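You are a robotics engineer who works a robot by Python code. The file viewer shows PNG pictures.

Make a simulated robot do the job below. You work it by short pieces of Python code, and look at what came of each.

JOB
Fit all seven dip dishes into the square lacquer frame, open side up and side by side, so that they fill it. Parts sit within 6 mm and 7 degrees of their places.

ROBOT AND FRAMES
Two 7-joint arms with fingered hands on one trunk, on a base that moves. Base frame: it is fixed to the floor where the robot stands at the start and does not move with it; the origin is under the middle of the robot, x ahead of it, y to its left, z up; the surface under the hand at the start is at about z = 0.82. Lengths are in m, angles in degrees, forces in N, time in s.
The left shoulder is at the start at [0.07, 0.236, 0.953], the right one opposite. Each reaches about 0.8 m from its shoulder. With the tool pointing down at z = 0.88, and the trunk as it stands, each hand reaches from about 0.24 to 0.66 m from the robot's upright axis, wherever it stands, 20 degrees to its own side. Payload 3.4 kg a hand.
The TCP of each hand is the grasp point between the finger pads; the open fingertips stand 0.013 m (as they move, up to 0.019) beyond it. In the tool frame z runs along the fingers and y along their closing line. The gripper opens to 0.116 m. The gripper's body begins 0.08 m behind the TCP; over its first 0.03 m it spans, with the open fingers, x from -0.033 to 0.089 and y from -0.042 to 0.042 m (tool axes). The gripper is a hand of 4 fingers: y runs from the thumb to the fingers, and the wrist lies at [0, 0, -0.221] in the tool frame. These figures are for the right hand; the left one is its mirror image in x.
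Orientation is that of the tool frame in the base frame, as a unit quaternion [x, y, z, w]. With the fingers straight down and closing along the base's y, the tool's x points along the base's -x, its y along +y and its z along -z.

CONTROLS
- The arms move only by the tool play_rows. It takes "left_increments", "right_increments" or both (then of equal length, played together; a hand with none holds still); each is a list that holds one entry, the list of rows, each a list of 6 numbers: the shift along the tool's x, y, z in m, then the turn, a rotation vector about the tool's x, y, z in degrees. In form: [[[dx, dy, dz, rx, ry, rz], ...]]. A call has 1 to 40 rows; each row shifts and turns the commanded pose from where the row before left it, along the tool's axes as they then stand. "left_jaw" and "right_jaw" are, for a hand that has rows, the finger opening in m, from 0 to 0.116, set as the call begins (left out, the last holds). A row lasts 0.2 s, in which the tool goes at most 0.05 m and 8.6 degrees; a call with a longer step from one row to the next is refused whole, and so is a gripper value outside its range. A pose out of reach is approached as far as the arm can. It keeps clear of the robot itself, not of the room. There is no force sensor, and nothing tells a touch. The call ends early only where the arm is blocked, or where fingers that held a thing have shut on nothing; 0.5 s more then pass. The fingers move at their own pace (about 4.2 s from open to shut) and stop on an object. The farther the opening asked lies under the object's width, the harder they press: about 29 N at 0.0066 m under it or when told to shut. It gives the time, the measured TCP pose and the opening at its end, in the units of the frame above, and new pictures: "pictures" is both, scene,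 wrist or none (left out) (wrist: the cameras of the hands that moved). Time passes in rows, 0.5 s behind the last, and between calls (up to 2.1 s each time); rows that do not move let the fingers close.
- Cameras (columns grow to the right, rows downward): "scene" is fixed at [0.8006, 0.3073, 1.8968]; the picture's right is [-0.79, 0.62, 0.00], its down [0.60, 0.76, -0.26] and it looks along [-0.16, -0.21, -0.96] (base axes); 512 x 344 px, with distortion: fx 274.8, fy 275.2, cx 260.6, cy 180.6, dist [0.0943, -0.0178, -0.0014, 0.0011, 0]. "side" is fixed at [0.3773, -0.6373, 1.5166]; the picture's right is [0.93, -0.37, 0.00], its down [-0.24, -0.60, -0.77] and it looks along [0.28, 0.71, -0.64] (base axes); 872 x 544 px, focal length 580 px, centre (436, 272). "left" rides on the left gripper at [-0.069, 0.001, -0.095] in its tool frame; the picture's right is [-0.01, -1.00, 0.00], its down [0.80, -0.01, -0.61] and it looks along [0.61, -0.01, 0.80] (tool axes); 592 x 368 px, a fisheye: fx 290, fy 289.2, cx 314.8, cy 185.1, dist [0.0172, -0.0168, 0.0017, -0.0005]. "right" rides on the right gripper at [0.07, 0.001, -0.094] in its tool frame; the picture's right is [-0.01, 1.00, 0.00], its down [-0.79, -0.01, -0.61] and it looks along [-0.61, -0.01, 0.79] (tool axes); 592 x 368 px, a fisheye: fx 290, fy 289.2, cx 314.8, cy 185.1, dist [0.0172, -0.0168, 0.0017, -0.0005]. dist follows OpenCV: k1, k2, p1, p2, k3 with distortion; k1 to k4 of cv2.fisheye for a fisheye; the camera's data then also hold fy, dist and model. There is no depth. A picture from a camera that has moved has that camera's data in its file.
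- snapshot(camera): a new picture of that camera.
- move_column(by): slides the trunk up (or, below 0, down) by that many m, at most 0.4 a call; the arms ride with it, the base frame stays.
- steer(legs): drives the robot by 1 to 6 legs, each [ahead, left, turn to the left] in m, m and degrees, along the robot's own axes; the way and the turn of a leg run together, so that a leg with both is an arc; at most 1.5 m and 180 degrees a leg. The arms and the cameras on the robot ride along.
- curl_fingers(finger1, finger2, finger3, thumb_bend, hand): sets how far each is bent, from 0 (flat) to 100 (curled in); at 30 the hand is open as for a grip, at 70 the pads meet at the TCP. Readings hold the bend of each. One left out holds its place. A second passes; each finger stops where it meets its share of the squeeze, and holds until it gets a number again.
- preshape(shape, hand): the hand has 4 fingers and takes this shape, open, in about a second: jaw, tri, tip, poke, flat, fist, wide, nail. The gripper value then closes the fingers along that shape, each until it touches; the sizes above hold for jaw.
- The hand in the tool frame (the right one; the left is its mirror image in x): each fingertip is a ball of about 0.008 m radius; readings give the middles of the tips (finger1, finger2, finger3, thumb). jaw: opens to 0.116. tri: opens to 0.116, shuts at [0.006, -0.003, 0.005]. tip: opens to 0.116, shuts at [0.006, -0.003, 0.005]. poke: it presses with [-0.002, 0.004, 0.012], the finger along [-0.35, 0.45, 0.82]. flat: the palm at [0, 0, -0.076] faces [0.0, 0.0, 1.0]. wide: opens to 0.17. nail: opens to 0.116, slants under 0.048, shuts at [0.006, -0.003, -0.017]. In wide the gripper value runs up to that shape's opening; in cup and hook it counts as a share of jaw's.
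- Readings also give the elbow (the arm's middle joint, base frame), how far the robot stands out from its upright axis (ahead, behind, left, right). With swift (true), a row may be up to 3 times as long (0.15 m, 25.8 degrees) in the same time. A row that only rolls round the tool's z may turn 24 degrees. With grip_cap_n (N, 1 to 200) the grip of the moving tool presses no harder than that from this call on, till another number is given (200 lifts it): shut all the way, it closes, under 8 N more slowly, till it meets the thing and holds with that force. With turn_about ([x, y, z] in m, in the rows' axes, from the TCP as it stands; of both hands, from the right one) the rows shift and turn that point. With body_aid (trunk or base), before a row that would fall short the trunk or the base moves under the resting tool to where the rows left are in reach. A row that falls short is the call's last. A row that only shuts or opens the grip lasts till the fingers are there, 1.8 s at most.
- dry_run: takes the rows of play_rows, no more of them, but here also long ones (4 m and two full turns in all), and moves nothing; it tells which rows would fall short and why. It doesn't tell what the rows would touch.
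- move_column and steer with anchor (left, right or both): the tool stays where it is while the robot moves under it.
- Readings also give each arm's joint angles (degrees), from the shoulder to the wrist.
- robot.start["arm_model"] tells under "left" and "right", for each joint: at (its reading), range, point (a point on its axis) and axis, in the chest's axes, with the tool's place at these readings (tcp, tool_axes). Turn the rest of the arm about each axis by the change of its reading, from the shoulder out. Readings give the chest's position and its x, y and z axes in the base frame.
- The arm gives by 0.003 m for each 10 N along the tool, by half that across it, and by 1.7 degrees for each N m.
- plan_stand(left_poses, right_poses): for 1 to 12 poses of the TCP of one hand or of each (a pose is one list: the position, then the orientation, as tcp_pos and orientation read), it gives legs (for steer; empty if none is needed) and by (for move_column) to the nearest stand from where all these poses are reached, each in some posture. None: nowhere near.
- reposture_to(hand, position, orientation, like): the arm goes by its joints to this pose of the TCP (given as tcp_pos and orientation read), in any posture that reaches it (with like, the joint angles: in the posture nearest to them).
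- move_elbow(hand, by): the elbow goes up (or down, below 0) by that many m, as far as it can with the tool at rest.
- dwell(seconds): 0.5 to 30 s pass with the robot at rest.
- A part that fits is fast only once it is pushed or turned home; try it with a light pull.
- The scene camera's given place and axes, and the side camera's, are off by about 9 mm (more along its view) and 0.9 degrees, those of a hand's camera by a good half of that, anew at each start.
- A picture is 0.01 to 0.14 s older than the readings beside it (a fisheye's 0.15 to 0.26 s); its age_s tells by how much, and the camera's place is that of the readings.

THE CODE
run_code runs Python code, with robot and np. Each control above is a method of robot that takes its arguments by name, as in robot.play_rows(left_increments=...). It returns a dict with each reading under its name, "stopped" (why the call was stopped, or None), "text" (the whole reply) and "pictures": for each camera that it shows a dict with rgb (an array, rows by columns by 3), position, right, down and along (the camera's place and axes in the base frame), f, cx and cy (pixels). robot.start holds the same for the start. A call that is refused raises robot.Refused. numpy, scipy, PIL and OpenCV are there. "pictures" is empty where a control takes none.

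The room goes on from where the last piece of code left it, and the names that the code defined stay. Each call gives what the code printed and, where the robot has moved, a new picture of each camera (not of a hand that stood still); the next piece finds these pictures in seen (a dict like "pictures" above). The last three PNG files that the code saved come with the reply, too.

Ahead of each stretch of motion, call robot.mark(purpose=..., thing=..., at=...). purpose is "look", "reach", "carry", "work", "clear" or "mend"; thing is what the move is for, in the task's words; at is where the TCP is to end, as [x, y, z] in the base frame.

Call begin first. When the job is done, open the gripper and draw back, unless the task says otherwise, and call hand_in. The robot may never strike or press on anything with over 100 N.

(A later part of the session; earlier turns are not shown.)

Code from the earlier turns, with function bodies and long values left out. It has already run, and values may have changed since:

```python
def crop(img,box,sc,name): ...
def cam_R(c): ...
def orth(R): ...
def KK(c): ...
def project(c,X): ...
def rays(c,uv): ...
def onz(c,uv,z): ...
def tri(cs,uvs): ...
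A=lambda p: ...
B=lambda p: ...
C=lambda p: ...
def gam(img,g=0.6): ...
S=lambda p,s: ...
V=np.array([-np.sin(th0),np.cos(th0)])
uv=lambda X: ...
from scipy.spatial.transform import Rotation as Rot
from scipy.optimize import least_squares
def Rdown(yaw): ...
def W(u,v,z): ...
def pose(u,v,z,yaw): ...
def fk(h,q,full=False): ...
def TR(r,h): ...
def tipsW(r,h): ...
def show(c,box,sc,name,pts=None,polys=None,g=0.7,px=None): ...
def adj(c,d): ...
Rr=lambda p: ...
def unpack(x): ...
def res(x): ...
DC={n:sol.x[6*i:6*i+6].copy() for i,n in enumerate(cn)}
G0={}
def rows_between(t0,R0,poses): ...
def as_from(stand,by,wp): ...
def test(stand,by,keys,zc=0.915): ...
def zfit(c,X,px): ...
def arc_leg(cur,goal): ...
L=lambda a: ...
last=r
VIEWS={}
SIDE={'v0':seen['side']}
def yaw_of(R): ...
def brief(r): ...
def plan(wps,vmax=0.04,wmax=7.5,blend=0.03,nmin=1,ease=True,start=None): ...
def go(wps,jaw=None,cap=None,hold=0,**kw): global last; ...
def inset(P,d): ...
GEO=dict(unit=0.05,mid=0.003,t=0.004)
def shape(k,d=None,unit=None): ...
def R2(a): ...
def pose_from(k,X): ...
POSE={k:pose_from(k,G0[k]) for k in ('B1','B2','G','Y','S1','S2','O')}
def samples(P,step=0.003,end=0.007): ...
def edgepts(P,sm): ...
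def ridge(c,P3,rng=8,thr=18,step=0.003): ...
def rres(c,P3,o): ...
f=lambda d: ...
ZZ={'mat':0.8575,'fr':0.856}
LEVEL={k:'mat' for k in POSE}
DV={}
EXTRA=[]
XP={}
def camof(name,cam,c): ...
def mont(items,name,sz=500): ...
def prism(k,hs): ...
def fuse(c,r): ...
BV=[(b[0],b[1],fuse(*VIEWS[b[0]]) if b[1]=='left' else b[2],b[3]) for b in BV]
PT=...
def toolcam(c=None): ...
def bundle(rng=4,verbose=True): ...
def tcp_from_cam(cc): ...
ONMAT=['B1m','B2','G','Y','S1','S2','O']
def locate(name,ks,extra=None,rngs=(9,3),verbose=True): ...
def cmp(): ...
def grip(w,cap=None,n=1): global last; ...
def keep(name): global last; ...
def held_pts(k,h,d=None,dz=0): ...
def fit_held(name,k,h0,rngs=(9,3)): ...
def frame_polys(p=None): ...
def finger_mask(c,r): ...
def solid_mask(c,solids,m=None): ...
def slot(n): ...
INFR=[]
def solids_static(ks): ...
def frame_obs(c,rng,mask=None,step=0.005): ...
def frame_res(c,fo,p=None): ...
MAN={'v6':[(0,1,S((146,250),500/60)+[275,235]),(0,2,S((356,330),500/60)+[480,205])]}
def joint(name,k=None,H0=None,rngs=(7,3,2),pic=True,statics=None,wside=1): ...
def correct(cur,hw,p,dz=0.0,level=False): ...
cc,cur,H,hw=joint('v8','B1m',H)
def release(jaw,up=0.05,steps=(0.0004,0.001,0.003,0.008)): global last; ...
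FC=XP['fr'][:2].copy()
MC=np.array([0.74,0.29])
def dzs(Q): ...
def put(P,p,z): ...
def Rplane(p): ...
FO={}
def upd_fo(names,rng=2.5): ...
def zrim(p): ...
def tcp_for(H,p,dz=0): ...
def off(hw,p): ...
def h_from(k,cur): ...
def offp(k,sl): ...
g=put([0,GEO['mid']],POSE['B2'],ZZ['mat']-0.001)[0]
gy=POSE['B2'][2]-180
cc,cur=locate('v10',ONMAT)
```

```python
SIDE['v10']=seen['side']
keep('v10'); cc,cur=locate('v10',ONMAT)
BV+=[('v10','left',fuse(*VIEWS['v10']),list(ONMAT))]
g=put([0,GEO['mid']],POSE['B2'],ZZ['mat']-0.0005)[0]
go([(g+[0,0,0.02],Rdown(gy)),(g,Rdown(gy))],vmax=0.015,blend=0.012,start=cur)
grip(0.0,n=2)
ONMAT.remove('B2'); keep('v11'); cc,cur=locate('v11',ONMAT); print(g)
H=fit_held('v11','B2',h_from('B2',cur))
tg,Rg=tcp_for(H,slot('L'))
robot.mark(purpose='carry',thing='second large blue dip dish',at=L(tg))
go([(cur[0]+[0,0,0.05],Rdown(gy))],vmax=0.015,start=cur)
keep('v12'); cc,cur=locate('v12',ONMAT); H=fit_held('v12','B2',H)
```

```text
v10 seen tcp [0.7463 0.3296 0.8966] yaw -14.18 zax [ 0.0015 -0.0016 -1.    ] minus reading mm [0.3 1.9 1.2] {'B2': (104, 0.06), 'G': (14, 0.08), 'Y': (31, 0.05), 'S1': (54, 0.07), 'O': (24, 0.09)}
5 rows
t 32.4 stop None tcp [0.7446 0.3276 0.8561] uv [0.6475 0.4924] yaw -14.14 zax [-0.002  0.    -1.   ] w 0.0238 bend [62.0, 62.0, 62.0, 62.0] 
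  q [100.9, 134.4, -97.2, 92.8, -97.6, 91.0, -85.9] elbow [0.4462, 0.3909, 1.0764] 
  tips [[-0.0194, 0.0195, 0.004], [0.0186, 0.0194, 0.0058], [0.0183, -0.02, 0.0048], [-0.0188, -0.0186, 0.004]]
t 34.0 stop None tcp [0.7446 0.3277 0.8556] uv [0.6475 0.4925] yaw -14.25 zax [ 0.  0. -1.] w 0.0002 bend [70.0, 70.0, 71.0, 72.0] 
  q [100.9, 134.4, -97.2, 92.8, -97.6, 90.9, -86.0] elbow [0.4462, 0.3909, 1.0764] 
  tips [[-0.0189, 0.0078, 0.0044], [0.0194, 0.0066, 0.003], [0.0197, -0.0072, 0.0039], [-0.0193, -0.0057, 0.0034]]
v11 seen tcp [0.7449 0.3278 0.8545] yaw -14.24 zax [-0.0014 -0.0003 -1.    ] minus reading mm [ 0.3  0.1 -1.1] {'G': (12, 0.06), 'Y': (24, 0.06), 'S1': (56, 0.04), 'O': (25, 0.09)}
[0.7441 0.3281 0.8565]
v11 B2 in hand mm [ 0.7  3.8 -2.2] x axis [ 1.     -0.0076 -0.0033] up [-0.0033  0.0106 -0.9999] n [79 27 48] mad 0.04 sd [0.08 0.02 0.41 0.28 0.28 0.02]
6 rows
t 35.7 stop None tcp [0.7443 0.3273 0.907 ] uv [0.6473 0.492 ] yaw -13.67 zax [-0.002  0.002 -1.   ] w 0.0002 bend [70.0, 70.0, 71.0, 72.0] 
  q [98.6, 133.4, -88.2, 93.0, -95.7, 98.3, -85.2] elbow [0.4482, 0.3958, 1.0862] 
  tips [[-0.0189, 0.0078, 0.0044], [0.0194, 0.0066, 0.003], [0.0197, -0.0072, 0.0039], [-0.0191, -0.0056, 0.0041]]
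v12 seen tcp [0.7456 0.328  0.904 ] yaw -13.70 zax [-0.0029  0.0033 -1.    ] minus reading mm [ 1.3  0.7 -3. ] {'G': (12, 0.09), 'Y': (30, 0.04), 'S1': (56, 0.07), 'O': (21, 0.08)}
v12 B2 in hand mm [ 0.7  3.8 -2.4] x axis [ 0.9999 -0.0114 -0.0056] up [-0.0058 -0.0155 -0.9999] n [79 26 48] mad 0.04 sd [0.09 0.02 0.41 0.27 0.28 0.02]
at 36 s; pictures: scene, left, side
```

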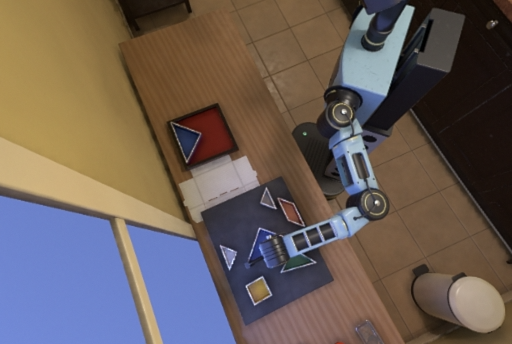

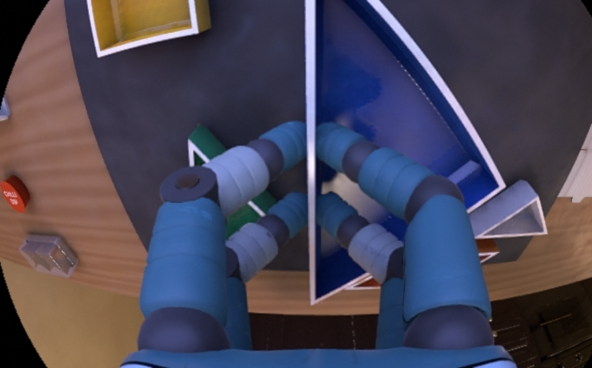

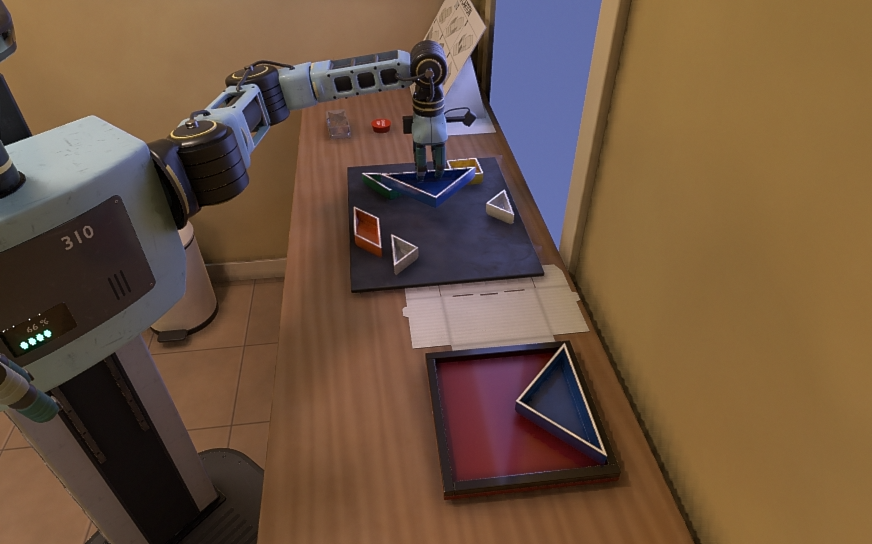

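```python
tg,Rg=tcp_for(H,slot('L'),0.036)
go([(np.r_[tg[:2]+0.08*V,0.908],Rg),(tg,Rg)],vmax=0.04,blend=0.06,hold=1)
keep('v13'); cc,cur,H,hw=joint('v13','B2',H); off(hw,slot('L'))
```

```text
15 rows
t 38.9 stop None tcp [ 0.689  -0.1146  0.8917] uv [0.6967 0.0494] yaw -15.87 zax [-0.002 -0.002 -1.   ] w 0.0005 bend [70.0, 71.0, 71.0, 71.0] 
  q [95.1, 74.3, -95.5, 96.9, -88.7, 89.0, -23.8] elbow [0.6172, 0.1825, 1.1187] 
  tips [[-0.0189, 0.0071, 0.0035], [0.0194, 0.0066, 0.003], [0.0197, -0.0072, 0.0039], [-0.0191, -0.0056, 0.0041]]
v13 B2 in hand mm [ 1.   3.2 -3.2] x axis [ 0.9999 -0.0112  0.0009] up [ 0.0003 -0.0504 -0.9987] n [53 26 25] mad 0.08 sd [0.14 0.04 1.16 0.69 0.75 0.07]
v13 tcp [ 0.6892 -0.1123  0.8923] yaw -15.56 minus reading [0.2 2.3 0.6] [0.37 0.01 0.26] frame n [57, 54, 61, 0] 0.15 [] {'BT': (29, 0.03)}
  held [ 0.6894 -0.109   0.8932] ang 165.03 up [ 0.0242 -0.0386  0.999 ] in hand [ 0.7  3.2 -0.9] [-0.0256 -0.0318 -0.9992] mad 0.12 side 68 0.15
  off slot (frame axes) mm [-0.9  1.6] dz 34.3 rot [1.44 1.4  0.13]
at 39 s; pictures: scene, left, side, a.png, b.png
```

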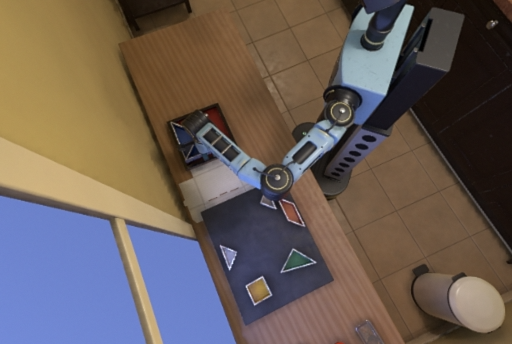

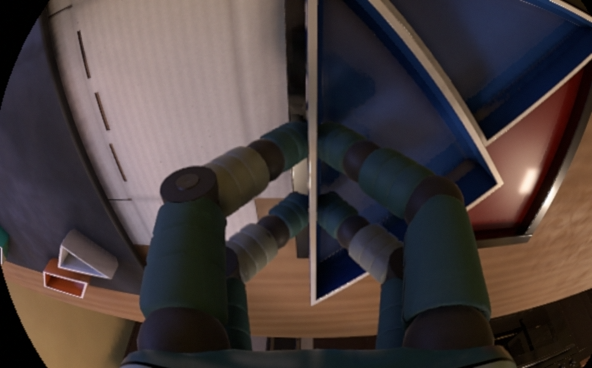

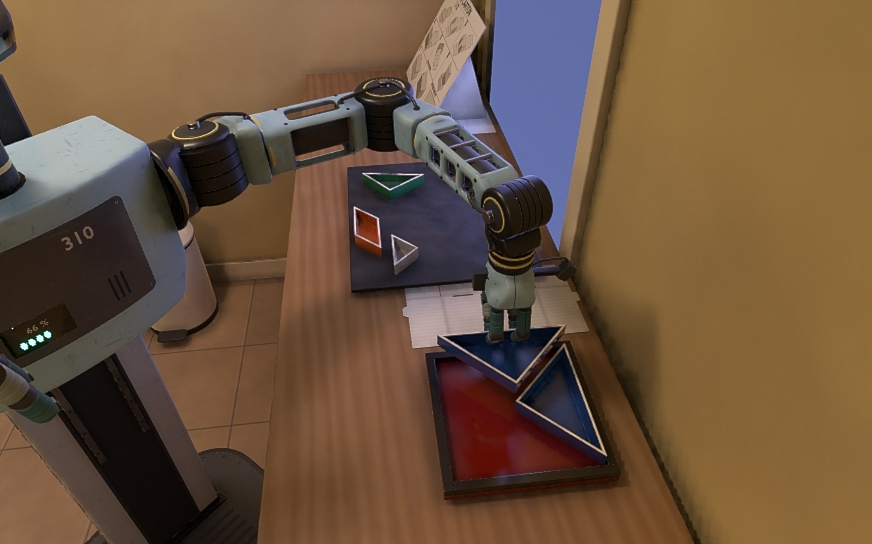

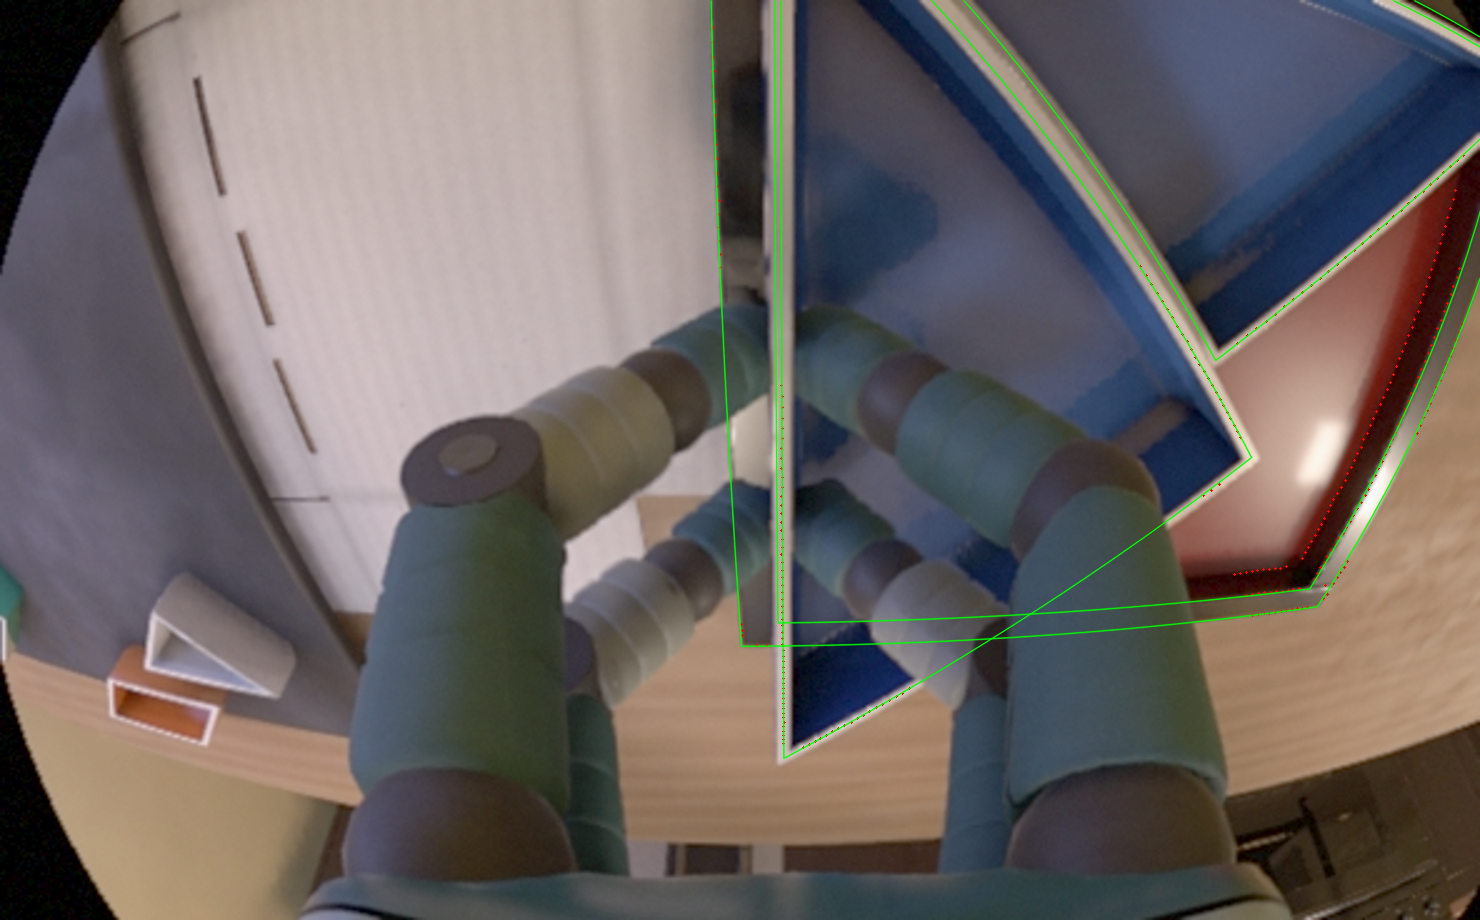

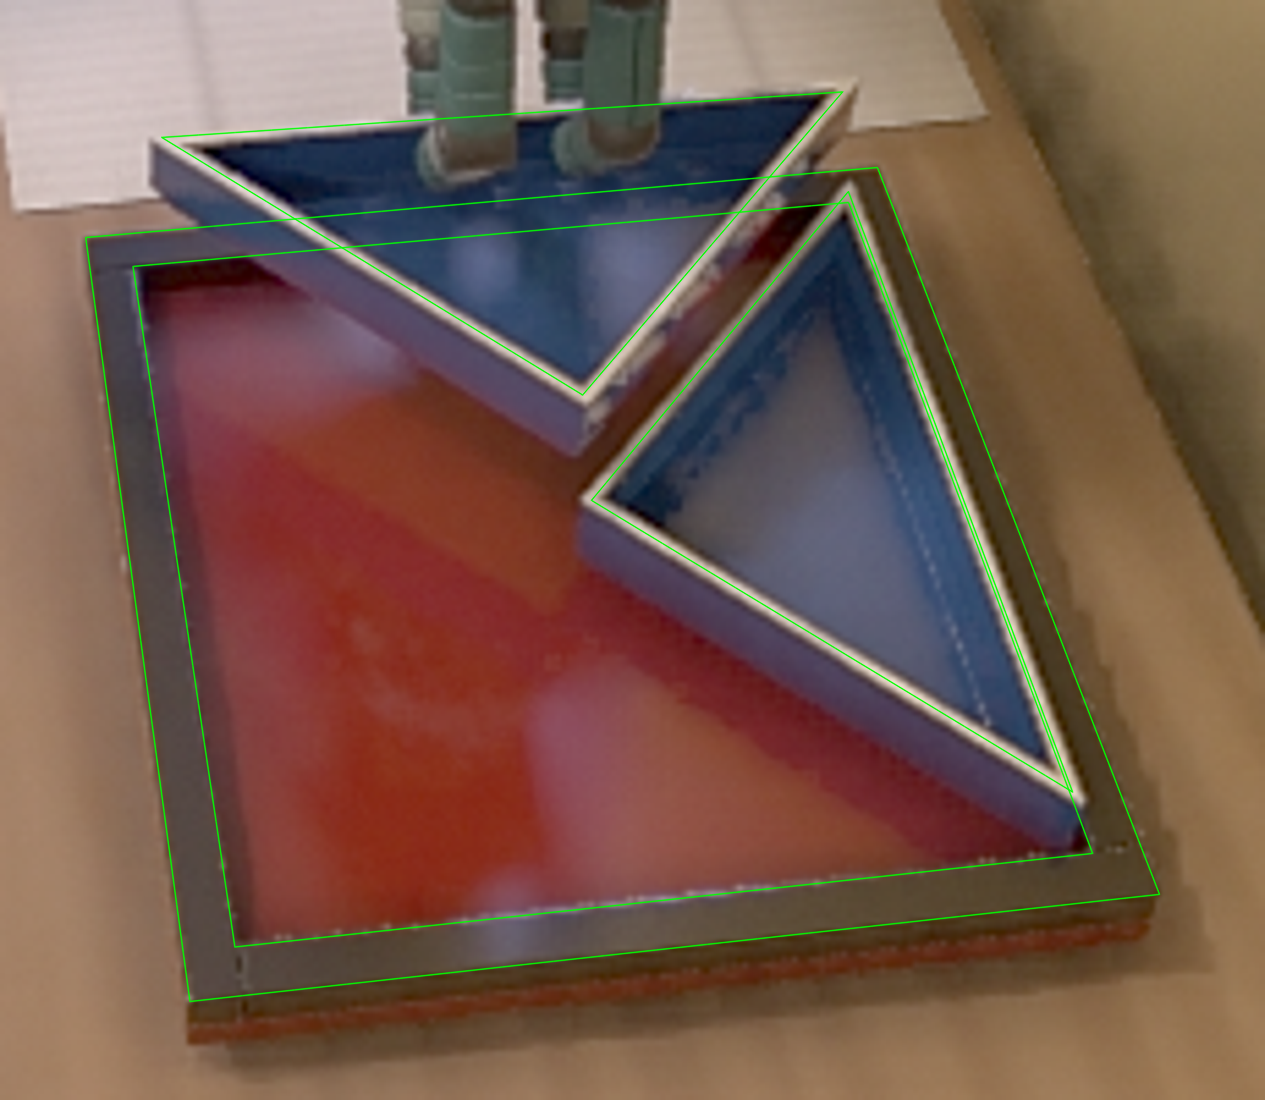

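```python
tg,Rg=tcp_for(H,slot('L'),0.0005); print(tg-cur[0])
go([(tg+[0,0,0.027],Rg),(tg,Rg)],vmax=0.008,wmax=1.5,blend=0.005,start=cur,hold=1)
keep('v14'); cc,cur,H,hw=joint('v14','B2',H,rngs=(4,2,2)); off(hw,slot('L'))
```

```text
[ 0.0004 -0.0018 -0.0338]
8 rows
t 41.0 stop None tcp [ 0.6899 -0.1162  0.8595] uv [0.698  0.0481] yaw -16.31 zax [ 0.02  -0.029 -0.999] w 0.0005 bend [70.0, 71.0, 71.0, 71.0] 
  q [94.9, 74.9, -101.0, 98.3, -90.8, 81.6, -23.4] elbow [0.6154, 0.1867, 1.1146] 
  tips [[-0.0189, 0.0071, 0.0035], [0.0194, 0.0066, 0.003], [0.0197, -0.0072, 0.0039], [-0.0191, -0.0056, 0.0041]]
v14 B2 in hand mm [ 0.7  3.2 -2.1] x axis [ 0.9998 -0.0098 -0.0143] up [-0.0147 -0.0439 -0.9989] n [45 26 23] mad 0.05 sd [0.13 0.05 1.23 0.73 0.79 0.08]
v14 tcp [ 0.6893 -0.117   0.8592] yaw -16.15 minus reading [-0.6 -0.8 -0.3] [0.3  0.03 0.16] frame n [75, 45, 42, 0] 0.19 [] {'BT': (28, 0.05)}
  held [ 0.6893 -0.1135  0.863 ] ang 164.45 up [-0.037  -0.0303  0.9989] in hand [ 0.9  3.3 -3.9] [ 0.0045 -0.0602 -0.9982] mad 0.1 side 73 0.15
  off slot (frame axes) mm [ 0.2 -2.8] dz 4.1 rot [ 0.97 -2.1  -0.41]
at 41 s; pictures: scene, left, side, a.png, b.png
```

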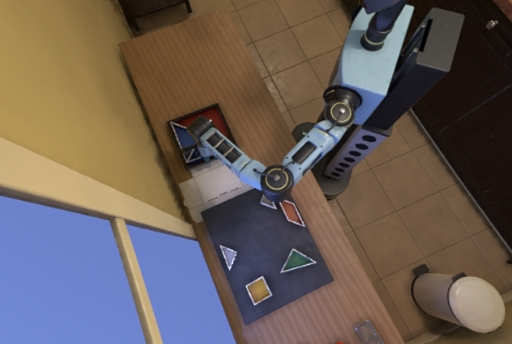

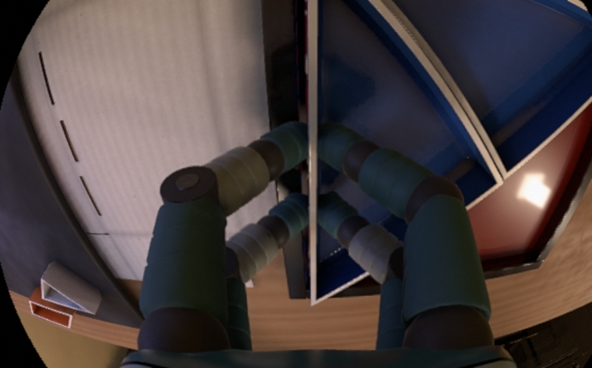

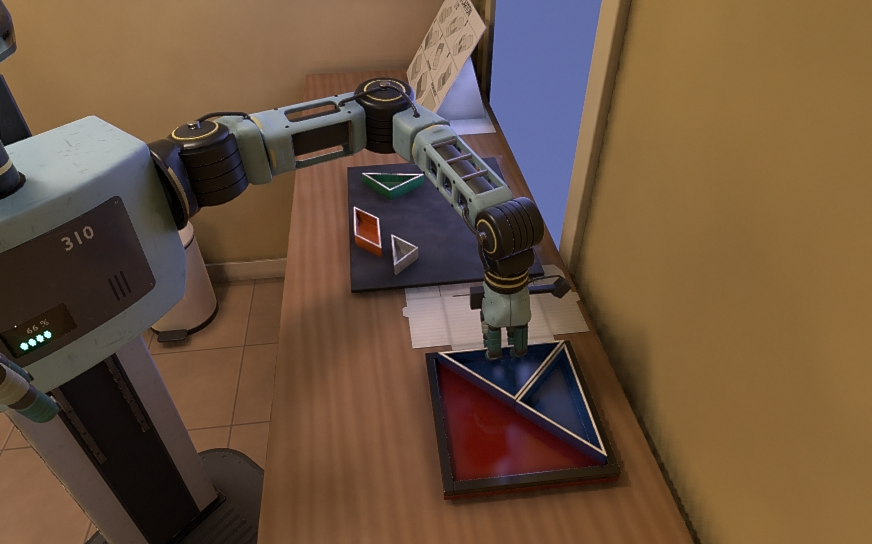

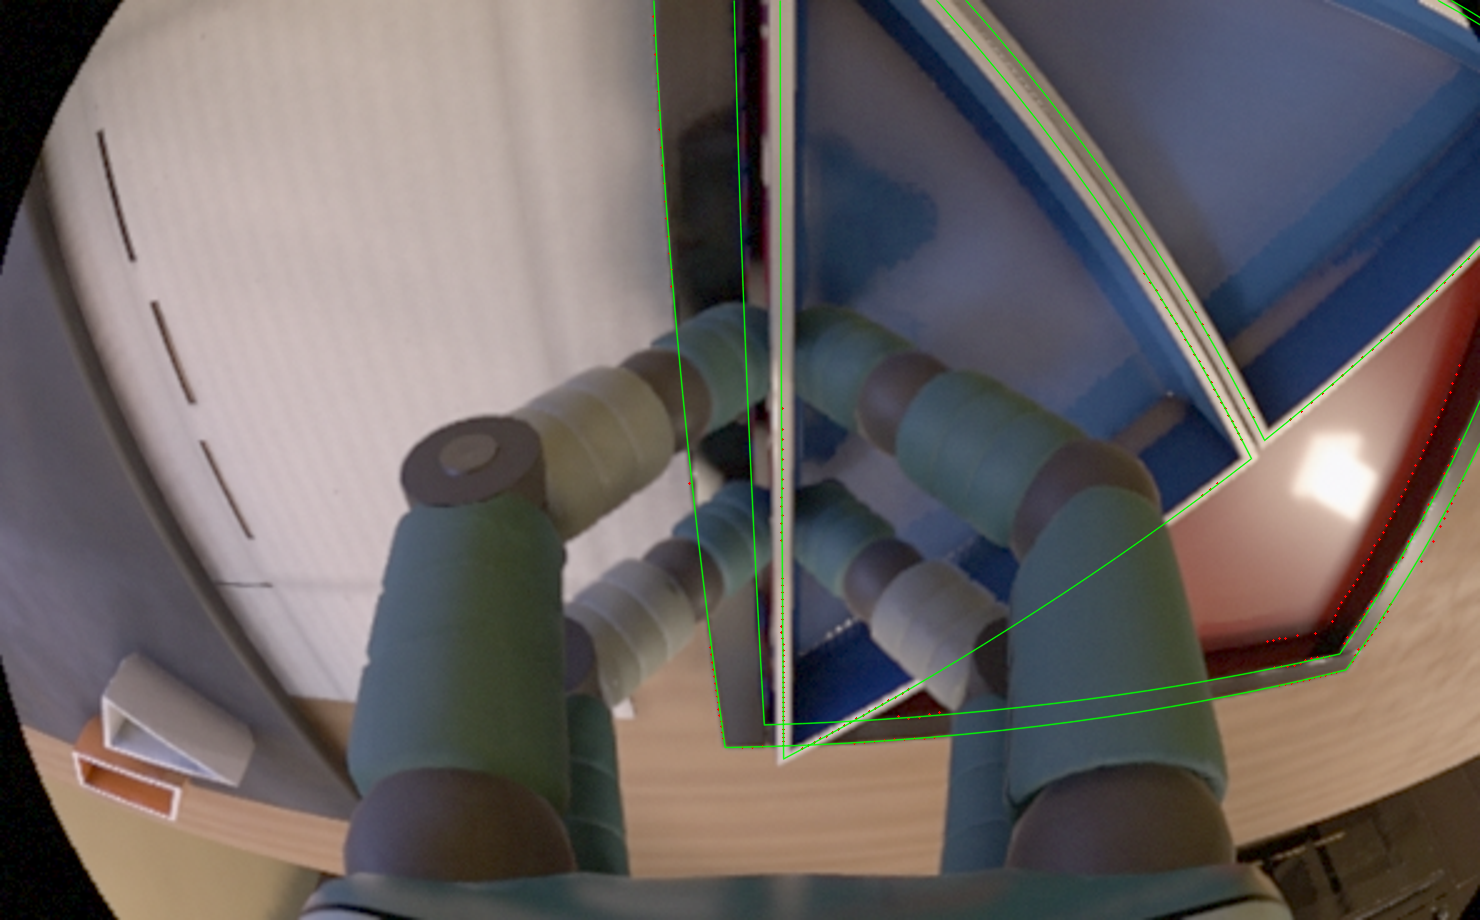

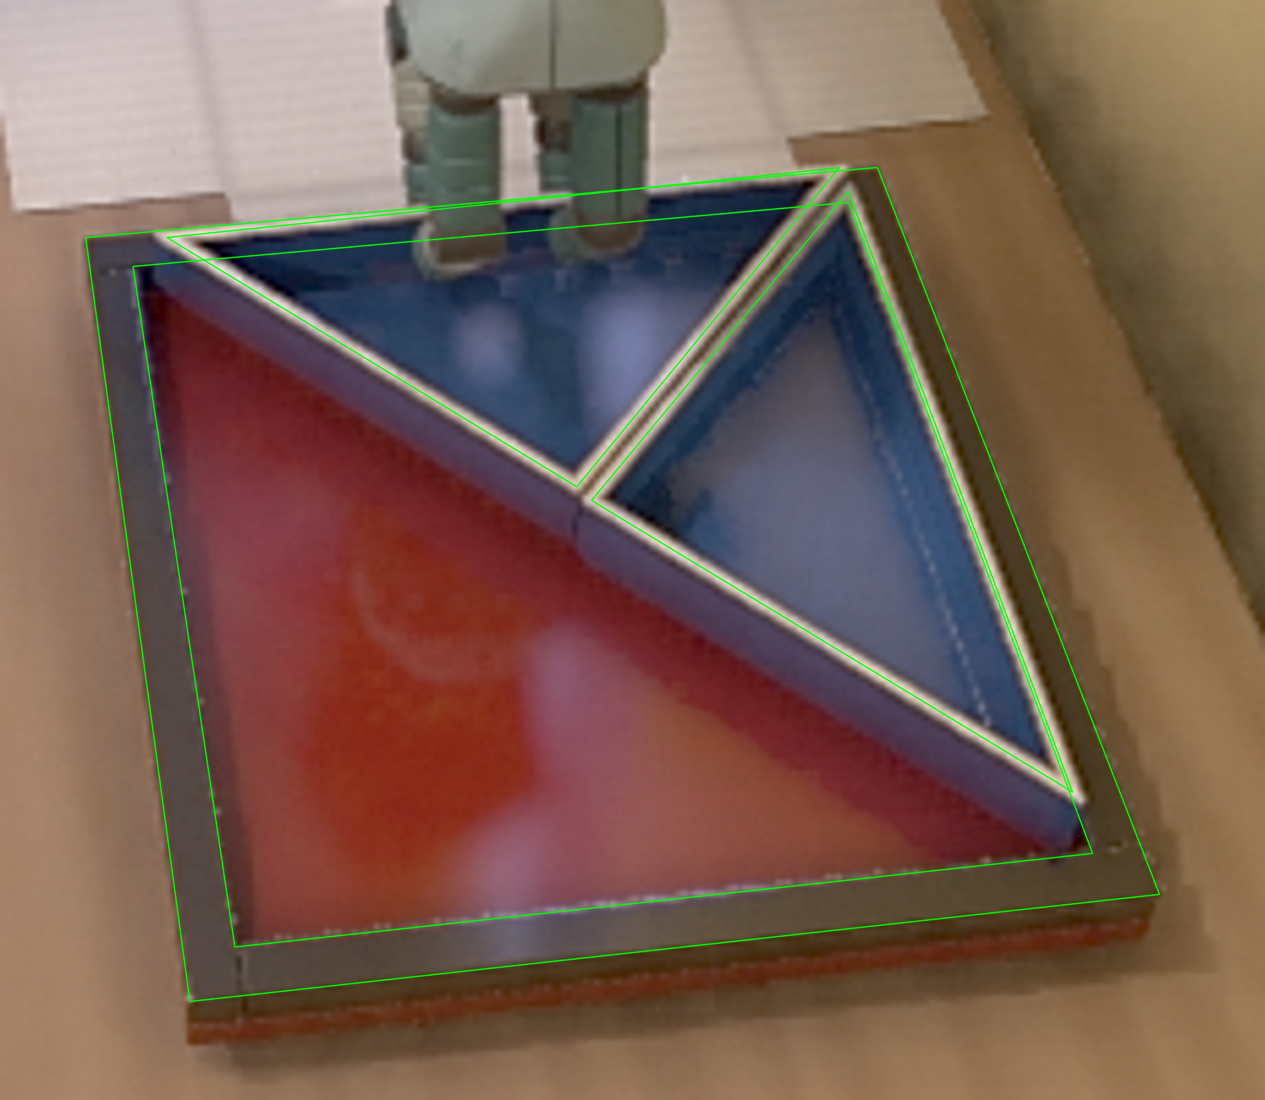

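```python
HG=fit_held('v11','B2',h_from('B2',locate('v11',ONMAT,verbose=False)[1]))
def fit_held(name,k,h0,rngs=(9,3),sz=0.0004):
    c=toolcam(VIEWS[name][0]); x=np.zeros(6); H=lambda x:(h0[0]+x[:3],h0[1]@Rot.from_rotvec(x[3:]).as_matrix())
    for rng in rngs:
        o=ridge(c,held_pts(k,H(x)),rng,step=0.002)
        so=least_squares(lambda x:np.r_[rres(c,held_pts(k,H(x)),o)/.4,x[:2]/.003,np.repeat((pinch_z(H(x))-pinch_z(HG))/sz/3,9),x[3:]/np.radians(3)],x,loss='soft_l1',f_scale=1,x_scale='jac'); x=so.x
    h=H(x); sd=np.sqrt(np.diag(np.linalg.inv(so.jac.T@so.jac)))
    print(name,k,'in hand mm',(h[0]*1e3).round(1),'x axis',h[1][:,0].round(4),'up',h[1][:,2].round(4),'n',np.bincount(o[:,0].astype(int)),'mad %.2f'%np.median(np.abs(rres(c,held_pts(k,h),o))),'sd',(sd*np.r_[[1e3]*3,[57.3]*3]).round(2))
    return h
PINCH=np.zeros(2)
def pinch_z(h): n=h[1][:,2]; return h[0][2]-((PINCH-h[0][:2])@n[:2])/n[2]
def joint(name,k=None,H0=None,rngs=(7,3,2),pic=True,statics=None,wside=.5):
    c,rr=VIEWS[name]; c0=fuse(c,rr)
    if name not in SIDE: SIDE[name]=robot.snapshot(camera='side')['pictures']['side']
    cs_=adj(SIDE[name],DC['side']); ks=INFR if statics is None else statics
    if k: H0=fit_held(name,k,H0,rngs=(6,2))
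    fm=finger_mask(c,rr); x=np.zeros(12); Ps=[put(shape(a),POSE[a],ZZ[LEVEL[a]]) for a in ks]; FP=frame_polys()
    def st(x):
        cc=adj(adj(c0,x[:6]),DC['left']); t,R=tcp_from_cam(cc)
        if not k: return cc,(t,R),None,None
        h=(H0[0]+x[6:9],H0[1]@Rot.from_rotvec(x[9:]).as_matrix()); return cc,(t,R),h,(t+R@h[0],R@h[1])
    man=lambda cc:np.concatenate([np.zeros(0)]+[project(cc,FP[a][b])[0]-p for a,b,p in MAN.get(name,[])])
    for rng in rngs:
        cc,cur,h,hw=st(x); hs=[(held_pts(k,hw,.001),held_pts(k,hw,.001,.026))] if k else []
        m1=solid_mask(cc,hs,fm); fo=frame_obs(cc,rng,solid_mask(cc,solids_static(ks),m1),0.003)
        os_=[ridge(cc,P,rng) for P in Ps]; os_=[o[m1[o[:,3].astype(int).clip(0,367),o[:,2].astype(int).clip(0,591)]==0] for o in os_]
        if k: oh=ridge(cc,held_pts(k,hw),2,step=.002); oh=oh[fm[oh[:,3].astype(int).clip(0,367),oh[:,2].astype(int).clip(0,591)]*(np.abs(oh[:,2]-312)>8)==0]; osd=ridge(cs_,held_pts(k,hw),min(rng,3)*.6,step=.004)
        def f(x):
            cc,cur,h,hw=st(x); r=[frame_res(cc,fo)/0.7,np.tile(man(cc),10)/.7,x[:3]/.0015,np.tile(x[3:6],4)/np.radians(.4),x[6:9]/.003,x[9:]/np.radians(3)]+[rres(cc,P,o)/.4 for P,o in zip(Ps,os_) if len(o)]
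            if k: r+=[rres(cc,held_pts(k,hw),oh)/.4,np.repeat((pinch_z(h)-pinch_z(HG))/.0012,9)]+([wside*rres(cs_,held_pts(k,hw),osd)/.4] if len(osd) else [])
            return np.concatenate(r)
        x=least_squares(f,x,loss='soft_l1',f_scale=1,x_scale='jac').x
    cc,cur,h,hw=st(x); DV[name]=x[:6]; md=lambda a:round(float(np.median(np.abs(a))),2) if len(a) else None
    print(name,'tcp',cur[0],'yaw %.2f'%yaw_of(cur[1]),'minus reading',((cur[0]-rr['left_tcp_pos'])*1e3).round(1),np.degrees(x[3:6]).round(2),'frame n',[len(o) for o in fo],md(frame_res(cc,fo)),man(cc).round(1),{a:(len(o),md(rres(cc,P,o))) for a,P,o in zip(ks,Ps,os_) if len(o)})
    if k: print('  held',hw[0],'ang %.2f'%np.degrees(np.arctan2(hw[1][1,0],hw[1][0,0])),'up',hw[1][:,2],'in hand',(h[0]*1e3).round(1),h[1][:,2],'mad',md(rres(cc,held_pts(k,hw),oh)),'side',len(osd),md(rres(cs_,held_pts(k,hw),osd)) if len(osd) else None)
    if pic:
        pl=frame_polys()[:2]+Ps+([held_pts(k,hw)] if k else [])
        show(cc,(0,0,592,368),2.2,'a.png',polys=pl,px=np.concatenate(fo+os_+([oh] if k else []))[:,2:4],g=.6)
        show(cs_,(410,310,640,510),4.5,'b.png',polys=pl,g=.6)
    return cc,cur,h,hw
keep('v14'); cc,cur,H,hw=joint('v14','B2',H,rngs=(4,2,2),pic=False); off(hw,slot('L'))
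tg,Rg=tcp_for(H,slot('L'),-0.0003); print(tg-cur[0])
go([(tg,Rg)],vmax=0.006,wmax=1.5,start=cur,hold=1)
keep('v15'); cc,cur,H,hw=joint('v15','B2',H,rngs=(4,2,2)); off(hw,slot('L'))
```

```text
v11 B2 in hand mm [ 0.7  3.8 -2.2] x axis [ 1.     -0.0076 -0.0033] up [-0.0033  0.0106 -0.9999] n [79 27 48] mad 0.04 sd [0.08 0.02 0.41 0.28 0.28 0.02]
v14 B2 in hand mm [ 0.8  3.3 -2.5] x axis [ 0.9999 -0.0114 -0.0092] up [-0.0097 -0.047  -0.9988] n [30 26 22] mad 0.05 sd [0.08 0.11 0.4  0.25 0.27 0.11]
v14 tcp [ 0.6892 -0.117   0.8592] yaw -16.11 minus reading [-0.7 -0.8 -0.3] [0.26 0.01 0.19] frame n [75, 45, 45, 0] 0.1 [] {'BT': (24, 0.05)}
  held [ 0.6893 -0.1134  0.8622] ang 164.64 up [-0.0279 -0.0237  0.9993] in hand [ 0.8  3.4 -3.1] [-0.003  -0.0512 -0.9987] mad 0.07 side 73 0.21
  off slot (frame axes) mm [ 0.1 -2.7] dz 3.3 rot [ 0.58 -1.58 -0.24]
[ 0.0005  0.0026 -0.0036]
4 rows
t 42.0 stop None tcp [ 0.6892 -0.116   0.8571] uv [0.6972 0.0481] yaw -15.50 zax [ 0.003 -0.039 -0.999] w 0.0006 bend [71.0, 71.0, 71.0, 71.0] 
  q [94.4, 75.4, -100.8, 97.6, -89.6, 81.1, -24.0] elbow [0.6148, 0.1916, 1.1145] 
  tips [[-0.0189, 0.0071, 0.0035], [0.0194, 0.0066, 0.003], [0.0197, -0.0072, 0.0039], [-0.0188, -0.007, 0.0039]]
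v15 B2 in hand mm [ 0.7  2.8 -2.6] x axis [ 0.9999 -0.006  -0.0108] up [-0.0112 -0.0635 -0.9979] n [60 26 31] mad 0.07 sd [0.08 0.03 0.35 0.21 0.24 0.04]
v15 tcp [ 0.6897 -0.1157  0.8584] yaw -15.43 minus reading [0.5 0.3 1.3] [0.79 0.43 0.54] frame n [71, 43, 45, 0] 0.11 [] {'BT': (37, 0.06)}
  held [ 0.6896 -0.1126  0.8618] ang 164.93 up [-0.0098 -0.0423  0.9991] in hand [ 0.9  2.8 -3.4] [ 0.0006 -0.0678 -0.9977] mad 0.07 side 71 0.15
  off slot (frame axes) mm [ 0.2 -1.9] dz 2.9 rot [ 1.64 -0.55  0.04]
at 42 s; pictures: scene, side, a.png, b.png
```

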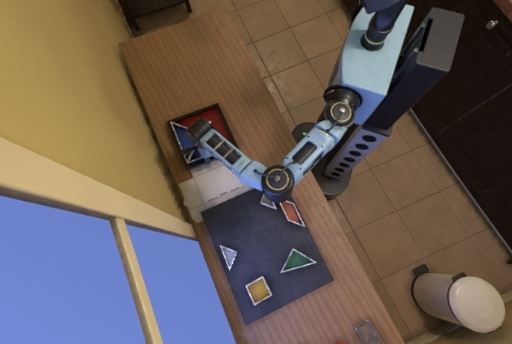

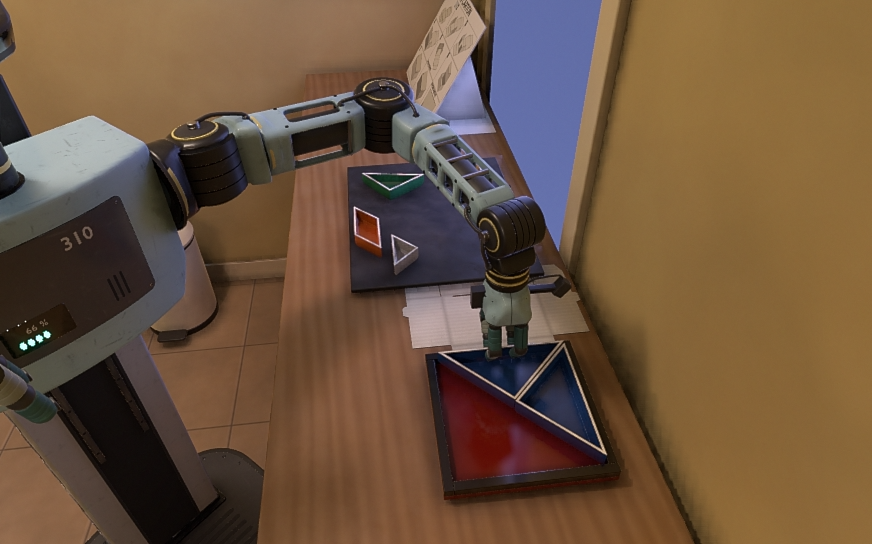

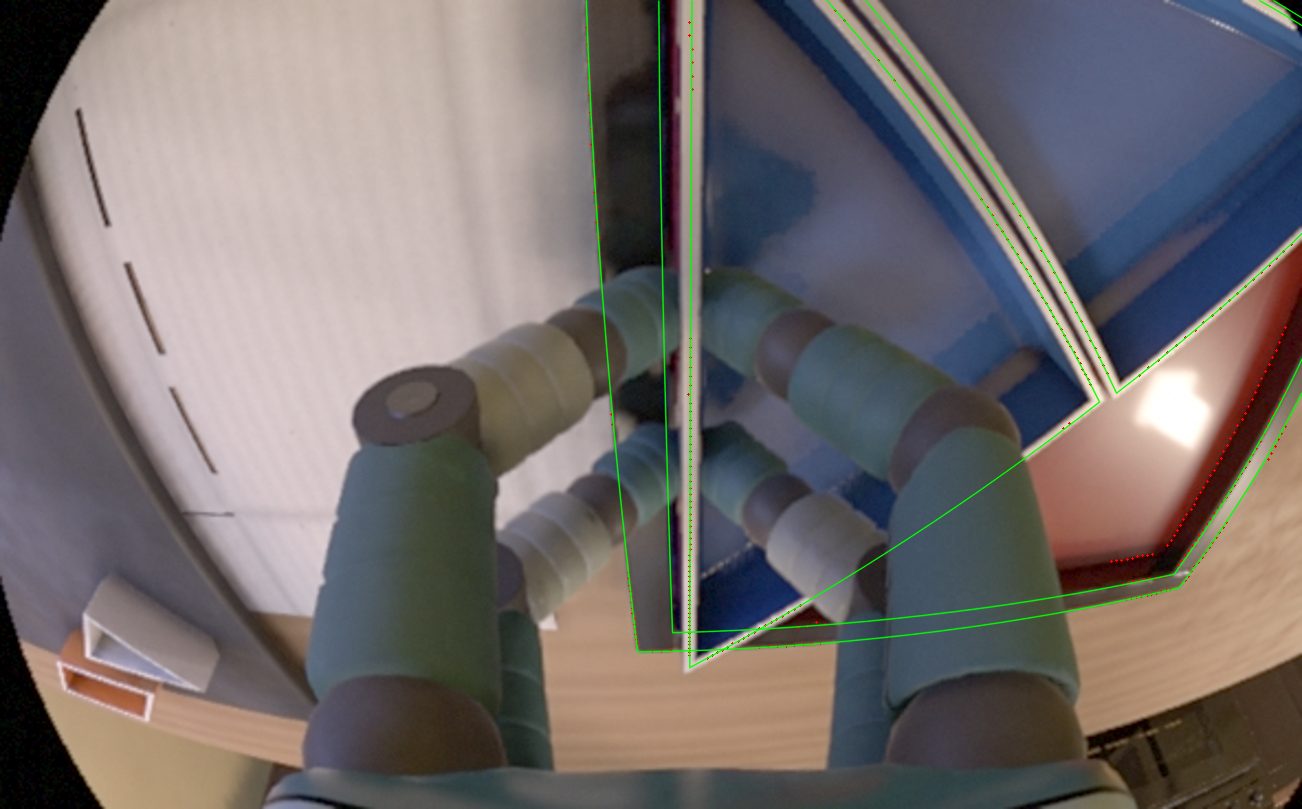

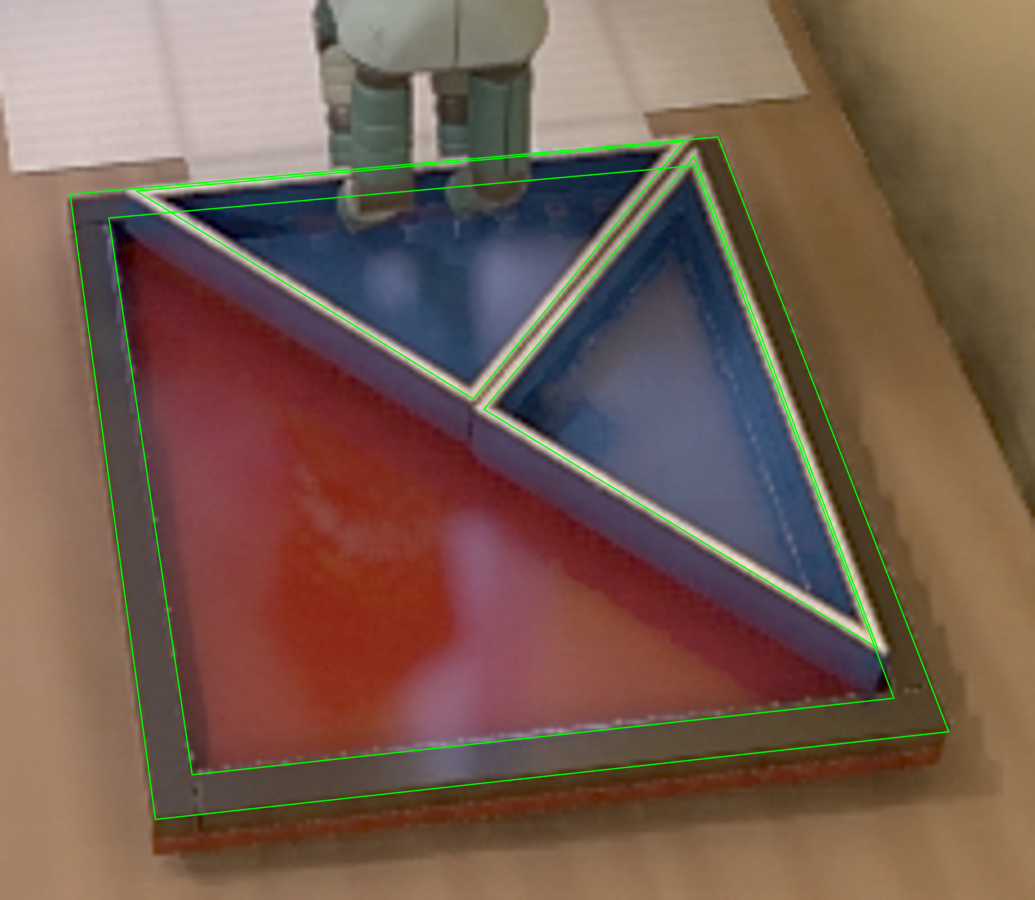

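```python
robot.mark(purpose='clear',thing='second large blue dip dish',at=L(cur[0]+[0,0,0.055]))
release(0.022,0.057,steps=(0.001,0.0015,0.003,0.008))
def placed(k,hw): POSE[k]=np.r_[hw[0][:2],np.degrees(np.arctan2(hw[1][1,0],hw[1][0,0]))]; LEVEL[k]='fr'; INFR.append(k)
placed('BL',hw)
keep('v16'); SIDE['v16']=robot.snapshot(camera='side')['pictures']['side']
BV+=[('v16','left',fuse(*VIEWS['v16']),['BT','BL','S1','O']),('s16','side',SIDE['v16'],['BT','BL']),('s10','side',SIDE['v10'],['BT'])]
cc,cur,_,_=joint('v16',pic=False)
upd_fo(['v9','s10','v16'],3); bundle(4,False); upd_fo(['v9','s10','v16']); O=bundle(2); cmp(); offp('BT','T'); offp('BL','L')
cc,cur,_,_=joint('v16',rngs=(3,2))
```

```text
t 44.6 stop None tcp [ 0.691  -0.1154  0.9108] uv [0.6988 0.0491] yaw -15.50 zax [-0.001 -0.04  -0.999] w 0.0242 bend [62.0, 63.0, 62.0, 62.0] 
  q [98.8, 75.6, -96.3, 97.6, -87.4, 89.5, -24.1] elbow [0.6145, 0.1898, 1.1222] 
  tips [[-0.0185, 0.0192, 0.0033], [0.0195, 0.0183, 0.0042], [0.0193, -0.0193, 0.004], [-0.0184, -0.0192, 0.0038]]
v16 tcp [ 0.6914 -0.114   0.9122] yaw -15.48 minus reading [0.4 1.4 1.4] [0.24 0.12 0.14] frame n [56, 93, 57, 0] 0.18 [] {'BT': (72, 0.22), 'BL': (89, 0.13)}
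cost 608.8574172190288 3619
DC left [ 0.1  -2.98 -5.11  0.3  -0.29 -0.04] +- [0.31 0.51 0.47 0.1  0.1  0.09]
DC side [-1.71 -4.85  8.14  0.63  0.04 -0.22] +- [1.42 1.29 1.54 0.08 0.09 0.1 ]
DC scene [ 6.42  3.    8.56 -0.42 -1.06 -0.64] +- [4.73 4.44 1.77 0.25 0.26 0.11]
DV v0 [ 0.69 -0.94 -2.16  0.14 -0.05 -0.15] +- 
DV v1 [-0.27 -1.82  0.7   0.09 -0.13  0.01] +- 
DV v2 [ 0.55  0.1  -1.66 -0.11  0.02 -0.03] +- 
DV v4 [ 0.19  0.57 -0.31  0.03 -0.02  0.06] +- 
DV v5b [ 0.87  0.1   0.5   0.08  0.45 -0.02] +- 
DV v9 [ 1.23  1.39  0.92 -0.12  0.    0.14] +- 
DV v10 [-1.54  0.66 -1.1  -0.03 -0.13  0.01] +- 
DV v16 [-0.95 -0.24  0.49 -0.03 -0.06 -0.03] +- 
POSE B1 [0.77509, 0.17604, 170.77076] +- [0.00061, 0.00055, 0.10581]
POSE B1m [0.74764, 0.18985, 172.05266] +- [0.00061, 0.00054, 0.09956]
POSE B2 [0.74465, 0.33039, 166.01086] +- [0.00075, 0.00067, 0.09731]
POSE BL [0.68948, -0.11343, 164.86587] +- [0.00053, 0.00056, 0.10201]
POSE BT [0.75824, -0.23492, 74.62685] +- [0.00066, 0.00067, 0.09987]
POSE G [0.69983, 0.42958, 156.02863] +- [0.00087, 0.00078, 0.11346]
POSE O [0.60823, 0.2313, 75.46047] +- [0.00065, 0.00057, 0.1248]
POSE S1 [0.61241, 0.17474, -105.15872] +- [0.00059, 0.00052, 0.14232]
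POSE S2 [0.88376, 0.23457, 74.55964] +- [0.00072, 0.00067, 0.15916]
POSE Y [0.84909, 0.36232, -11.56295] +- [0.00083, 0.00077, 0.1562]
ZZ mat [0.85758] +- [0.00074]
ZZ fr [0.85647] +- [0.00072]
GEO unit [0.04984] +- [0.0001]
GEO mid [0.0027] +- [5e-05]
XP matc [0.51934, 0.12751, 0.82942] +- [0.00077, 0.00065, 0.00084]
XP frc [0.58298, -0.06957, 0.84213] +- [0.00062, 0.00064, 0.00076]
XP fri [0.59167, -0.08502, 0.84252] +- [0.00062, 0.00064, 0.00078]
XP fr [0.66292, -0.20774, -15.19454, 0.84096, 0.10117, 0.11365] +- [0.0006, 0.00064, 0.1022, 0.00074, 0.00018, 0.0002]
XP sf [0.00478, 0.00808] +- [0.00184, 0.00149]
XP sm [-0.0036, -0.00477] +- [0.00172, 0.00144]
XP matd [0.85751, 0.04454, 0.82666] +- [0.00095, 0.00116, 0.00119]
v0 322 mad 0.06; v1 324 mad 0.05; v2 321 mad 0.05; s0 317 mad 0.05; s2 65 mad 0.05; c0 287 mad 0.05; v4 191 mad 0.04; v5b 176 mad 0.05; v9 78 mad 0.06; s9 53 mad 0.07; v10 173 mad 0.05; v16 233 mad 0.06; s16 131 mad 0.09; s10 69 mad 0.07; 
v0 [ 0.4534 -0.1377  1.1006] read [ 0.3  2.2 -0.9] camread [-0.9  2.1 -1.5] fk [-1.8  2.6  0.5] rot [ 0.03 -0.13  0.03]
v1 [0.7279 0.0708 0.9845] read [-0.4 -0.3  1.7] camread [-1.1  0.5  1.2] fk [-0.8  0.3  2.2] rot [ 0.07 -0.2   0.08]
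v2 [0.771  0.1767 0.8942] read [-0.5  0.3 -1.1] camread [-1.4  1.  -1.5] fk [ 0.   1.3 -0. ] rot [-0.04  0.05 -0.01]
v4 [0.7493 0.1877 0.8549] read [ 0.7  0.7 -0.8] camread [-0.4 -0.4 -0.2] fk [-0.2 -0.3  1.3] rot [0.02 0.07 0.02]
v5b [0.7488 0.188  0.9065] read [ 0.5 -0.2  0.2] camread [0.8 0.5 0.2] fk [0.1 0.3 1.1] rot [-0.23 -0.1   0.23]
v9 [ 0.7563 -0.2349  0.9104] read [ 0.9 -1.3 -0. ] camread [ 0.9 -1.8  0.3] fk [0.5 0.8 2.2] rot [ 0.22 -0.15  0.08]
v10 [0.7463 0.3292 0.8969] read [-0.3 -1.5 -1.5] camread [-0.3 -1.1 -1.2] fk [-0.1 -1.2 -0.5] rot [ 0.04 -0.09 -0.07]
v16 [ 0.6908 -0.1145  0.9101] read [ 0.2 -0.9  0.7] camread [-0.6 -1.   0.5] fk [ 0.8 -0.3  4.4] rot [-0.04  0.04 -0.01]
BT off slot [-1.9 -1.5] -0.18
BL off slot [ 0.6 -3. ] 0.06
v16 tcp [ 0.6909 -0.1145  0.9103] yaw -15.52 minus reading [-0.1  0.9 -0.5] [ 0.02 -0.   -0.01] frame n [83, 60, 56, 0] 0.12 [] {'BT': (72, 0.06), 'BL': (89, 0.07)}
at 45 s; pictures: scene, left, side, a.png, b.png
```

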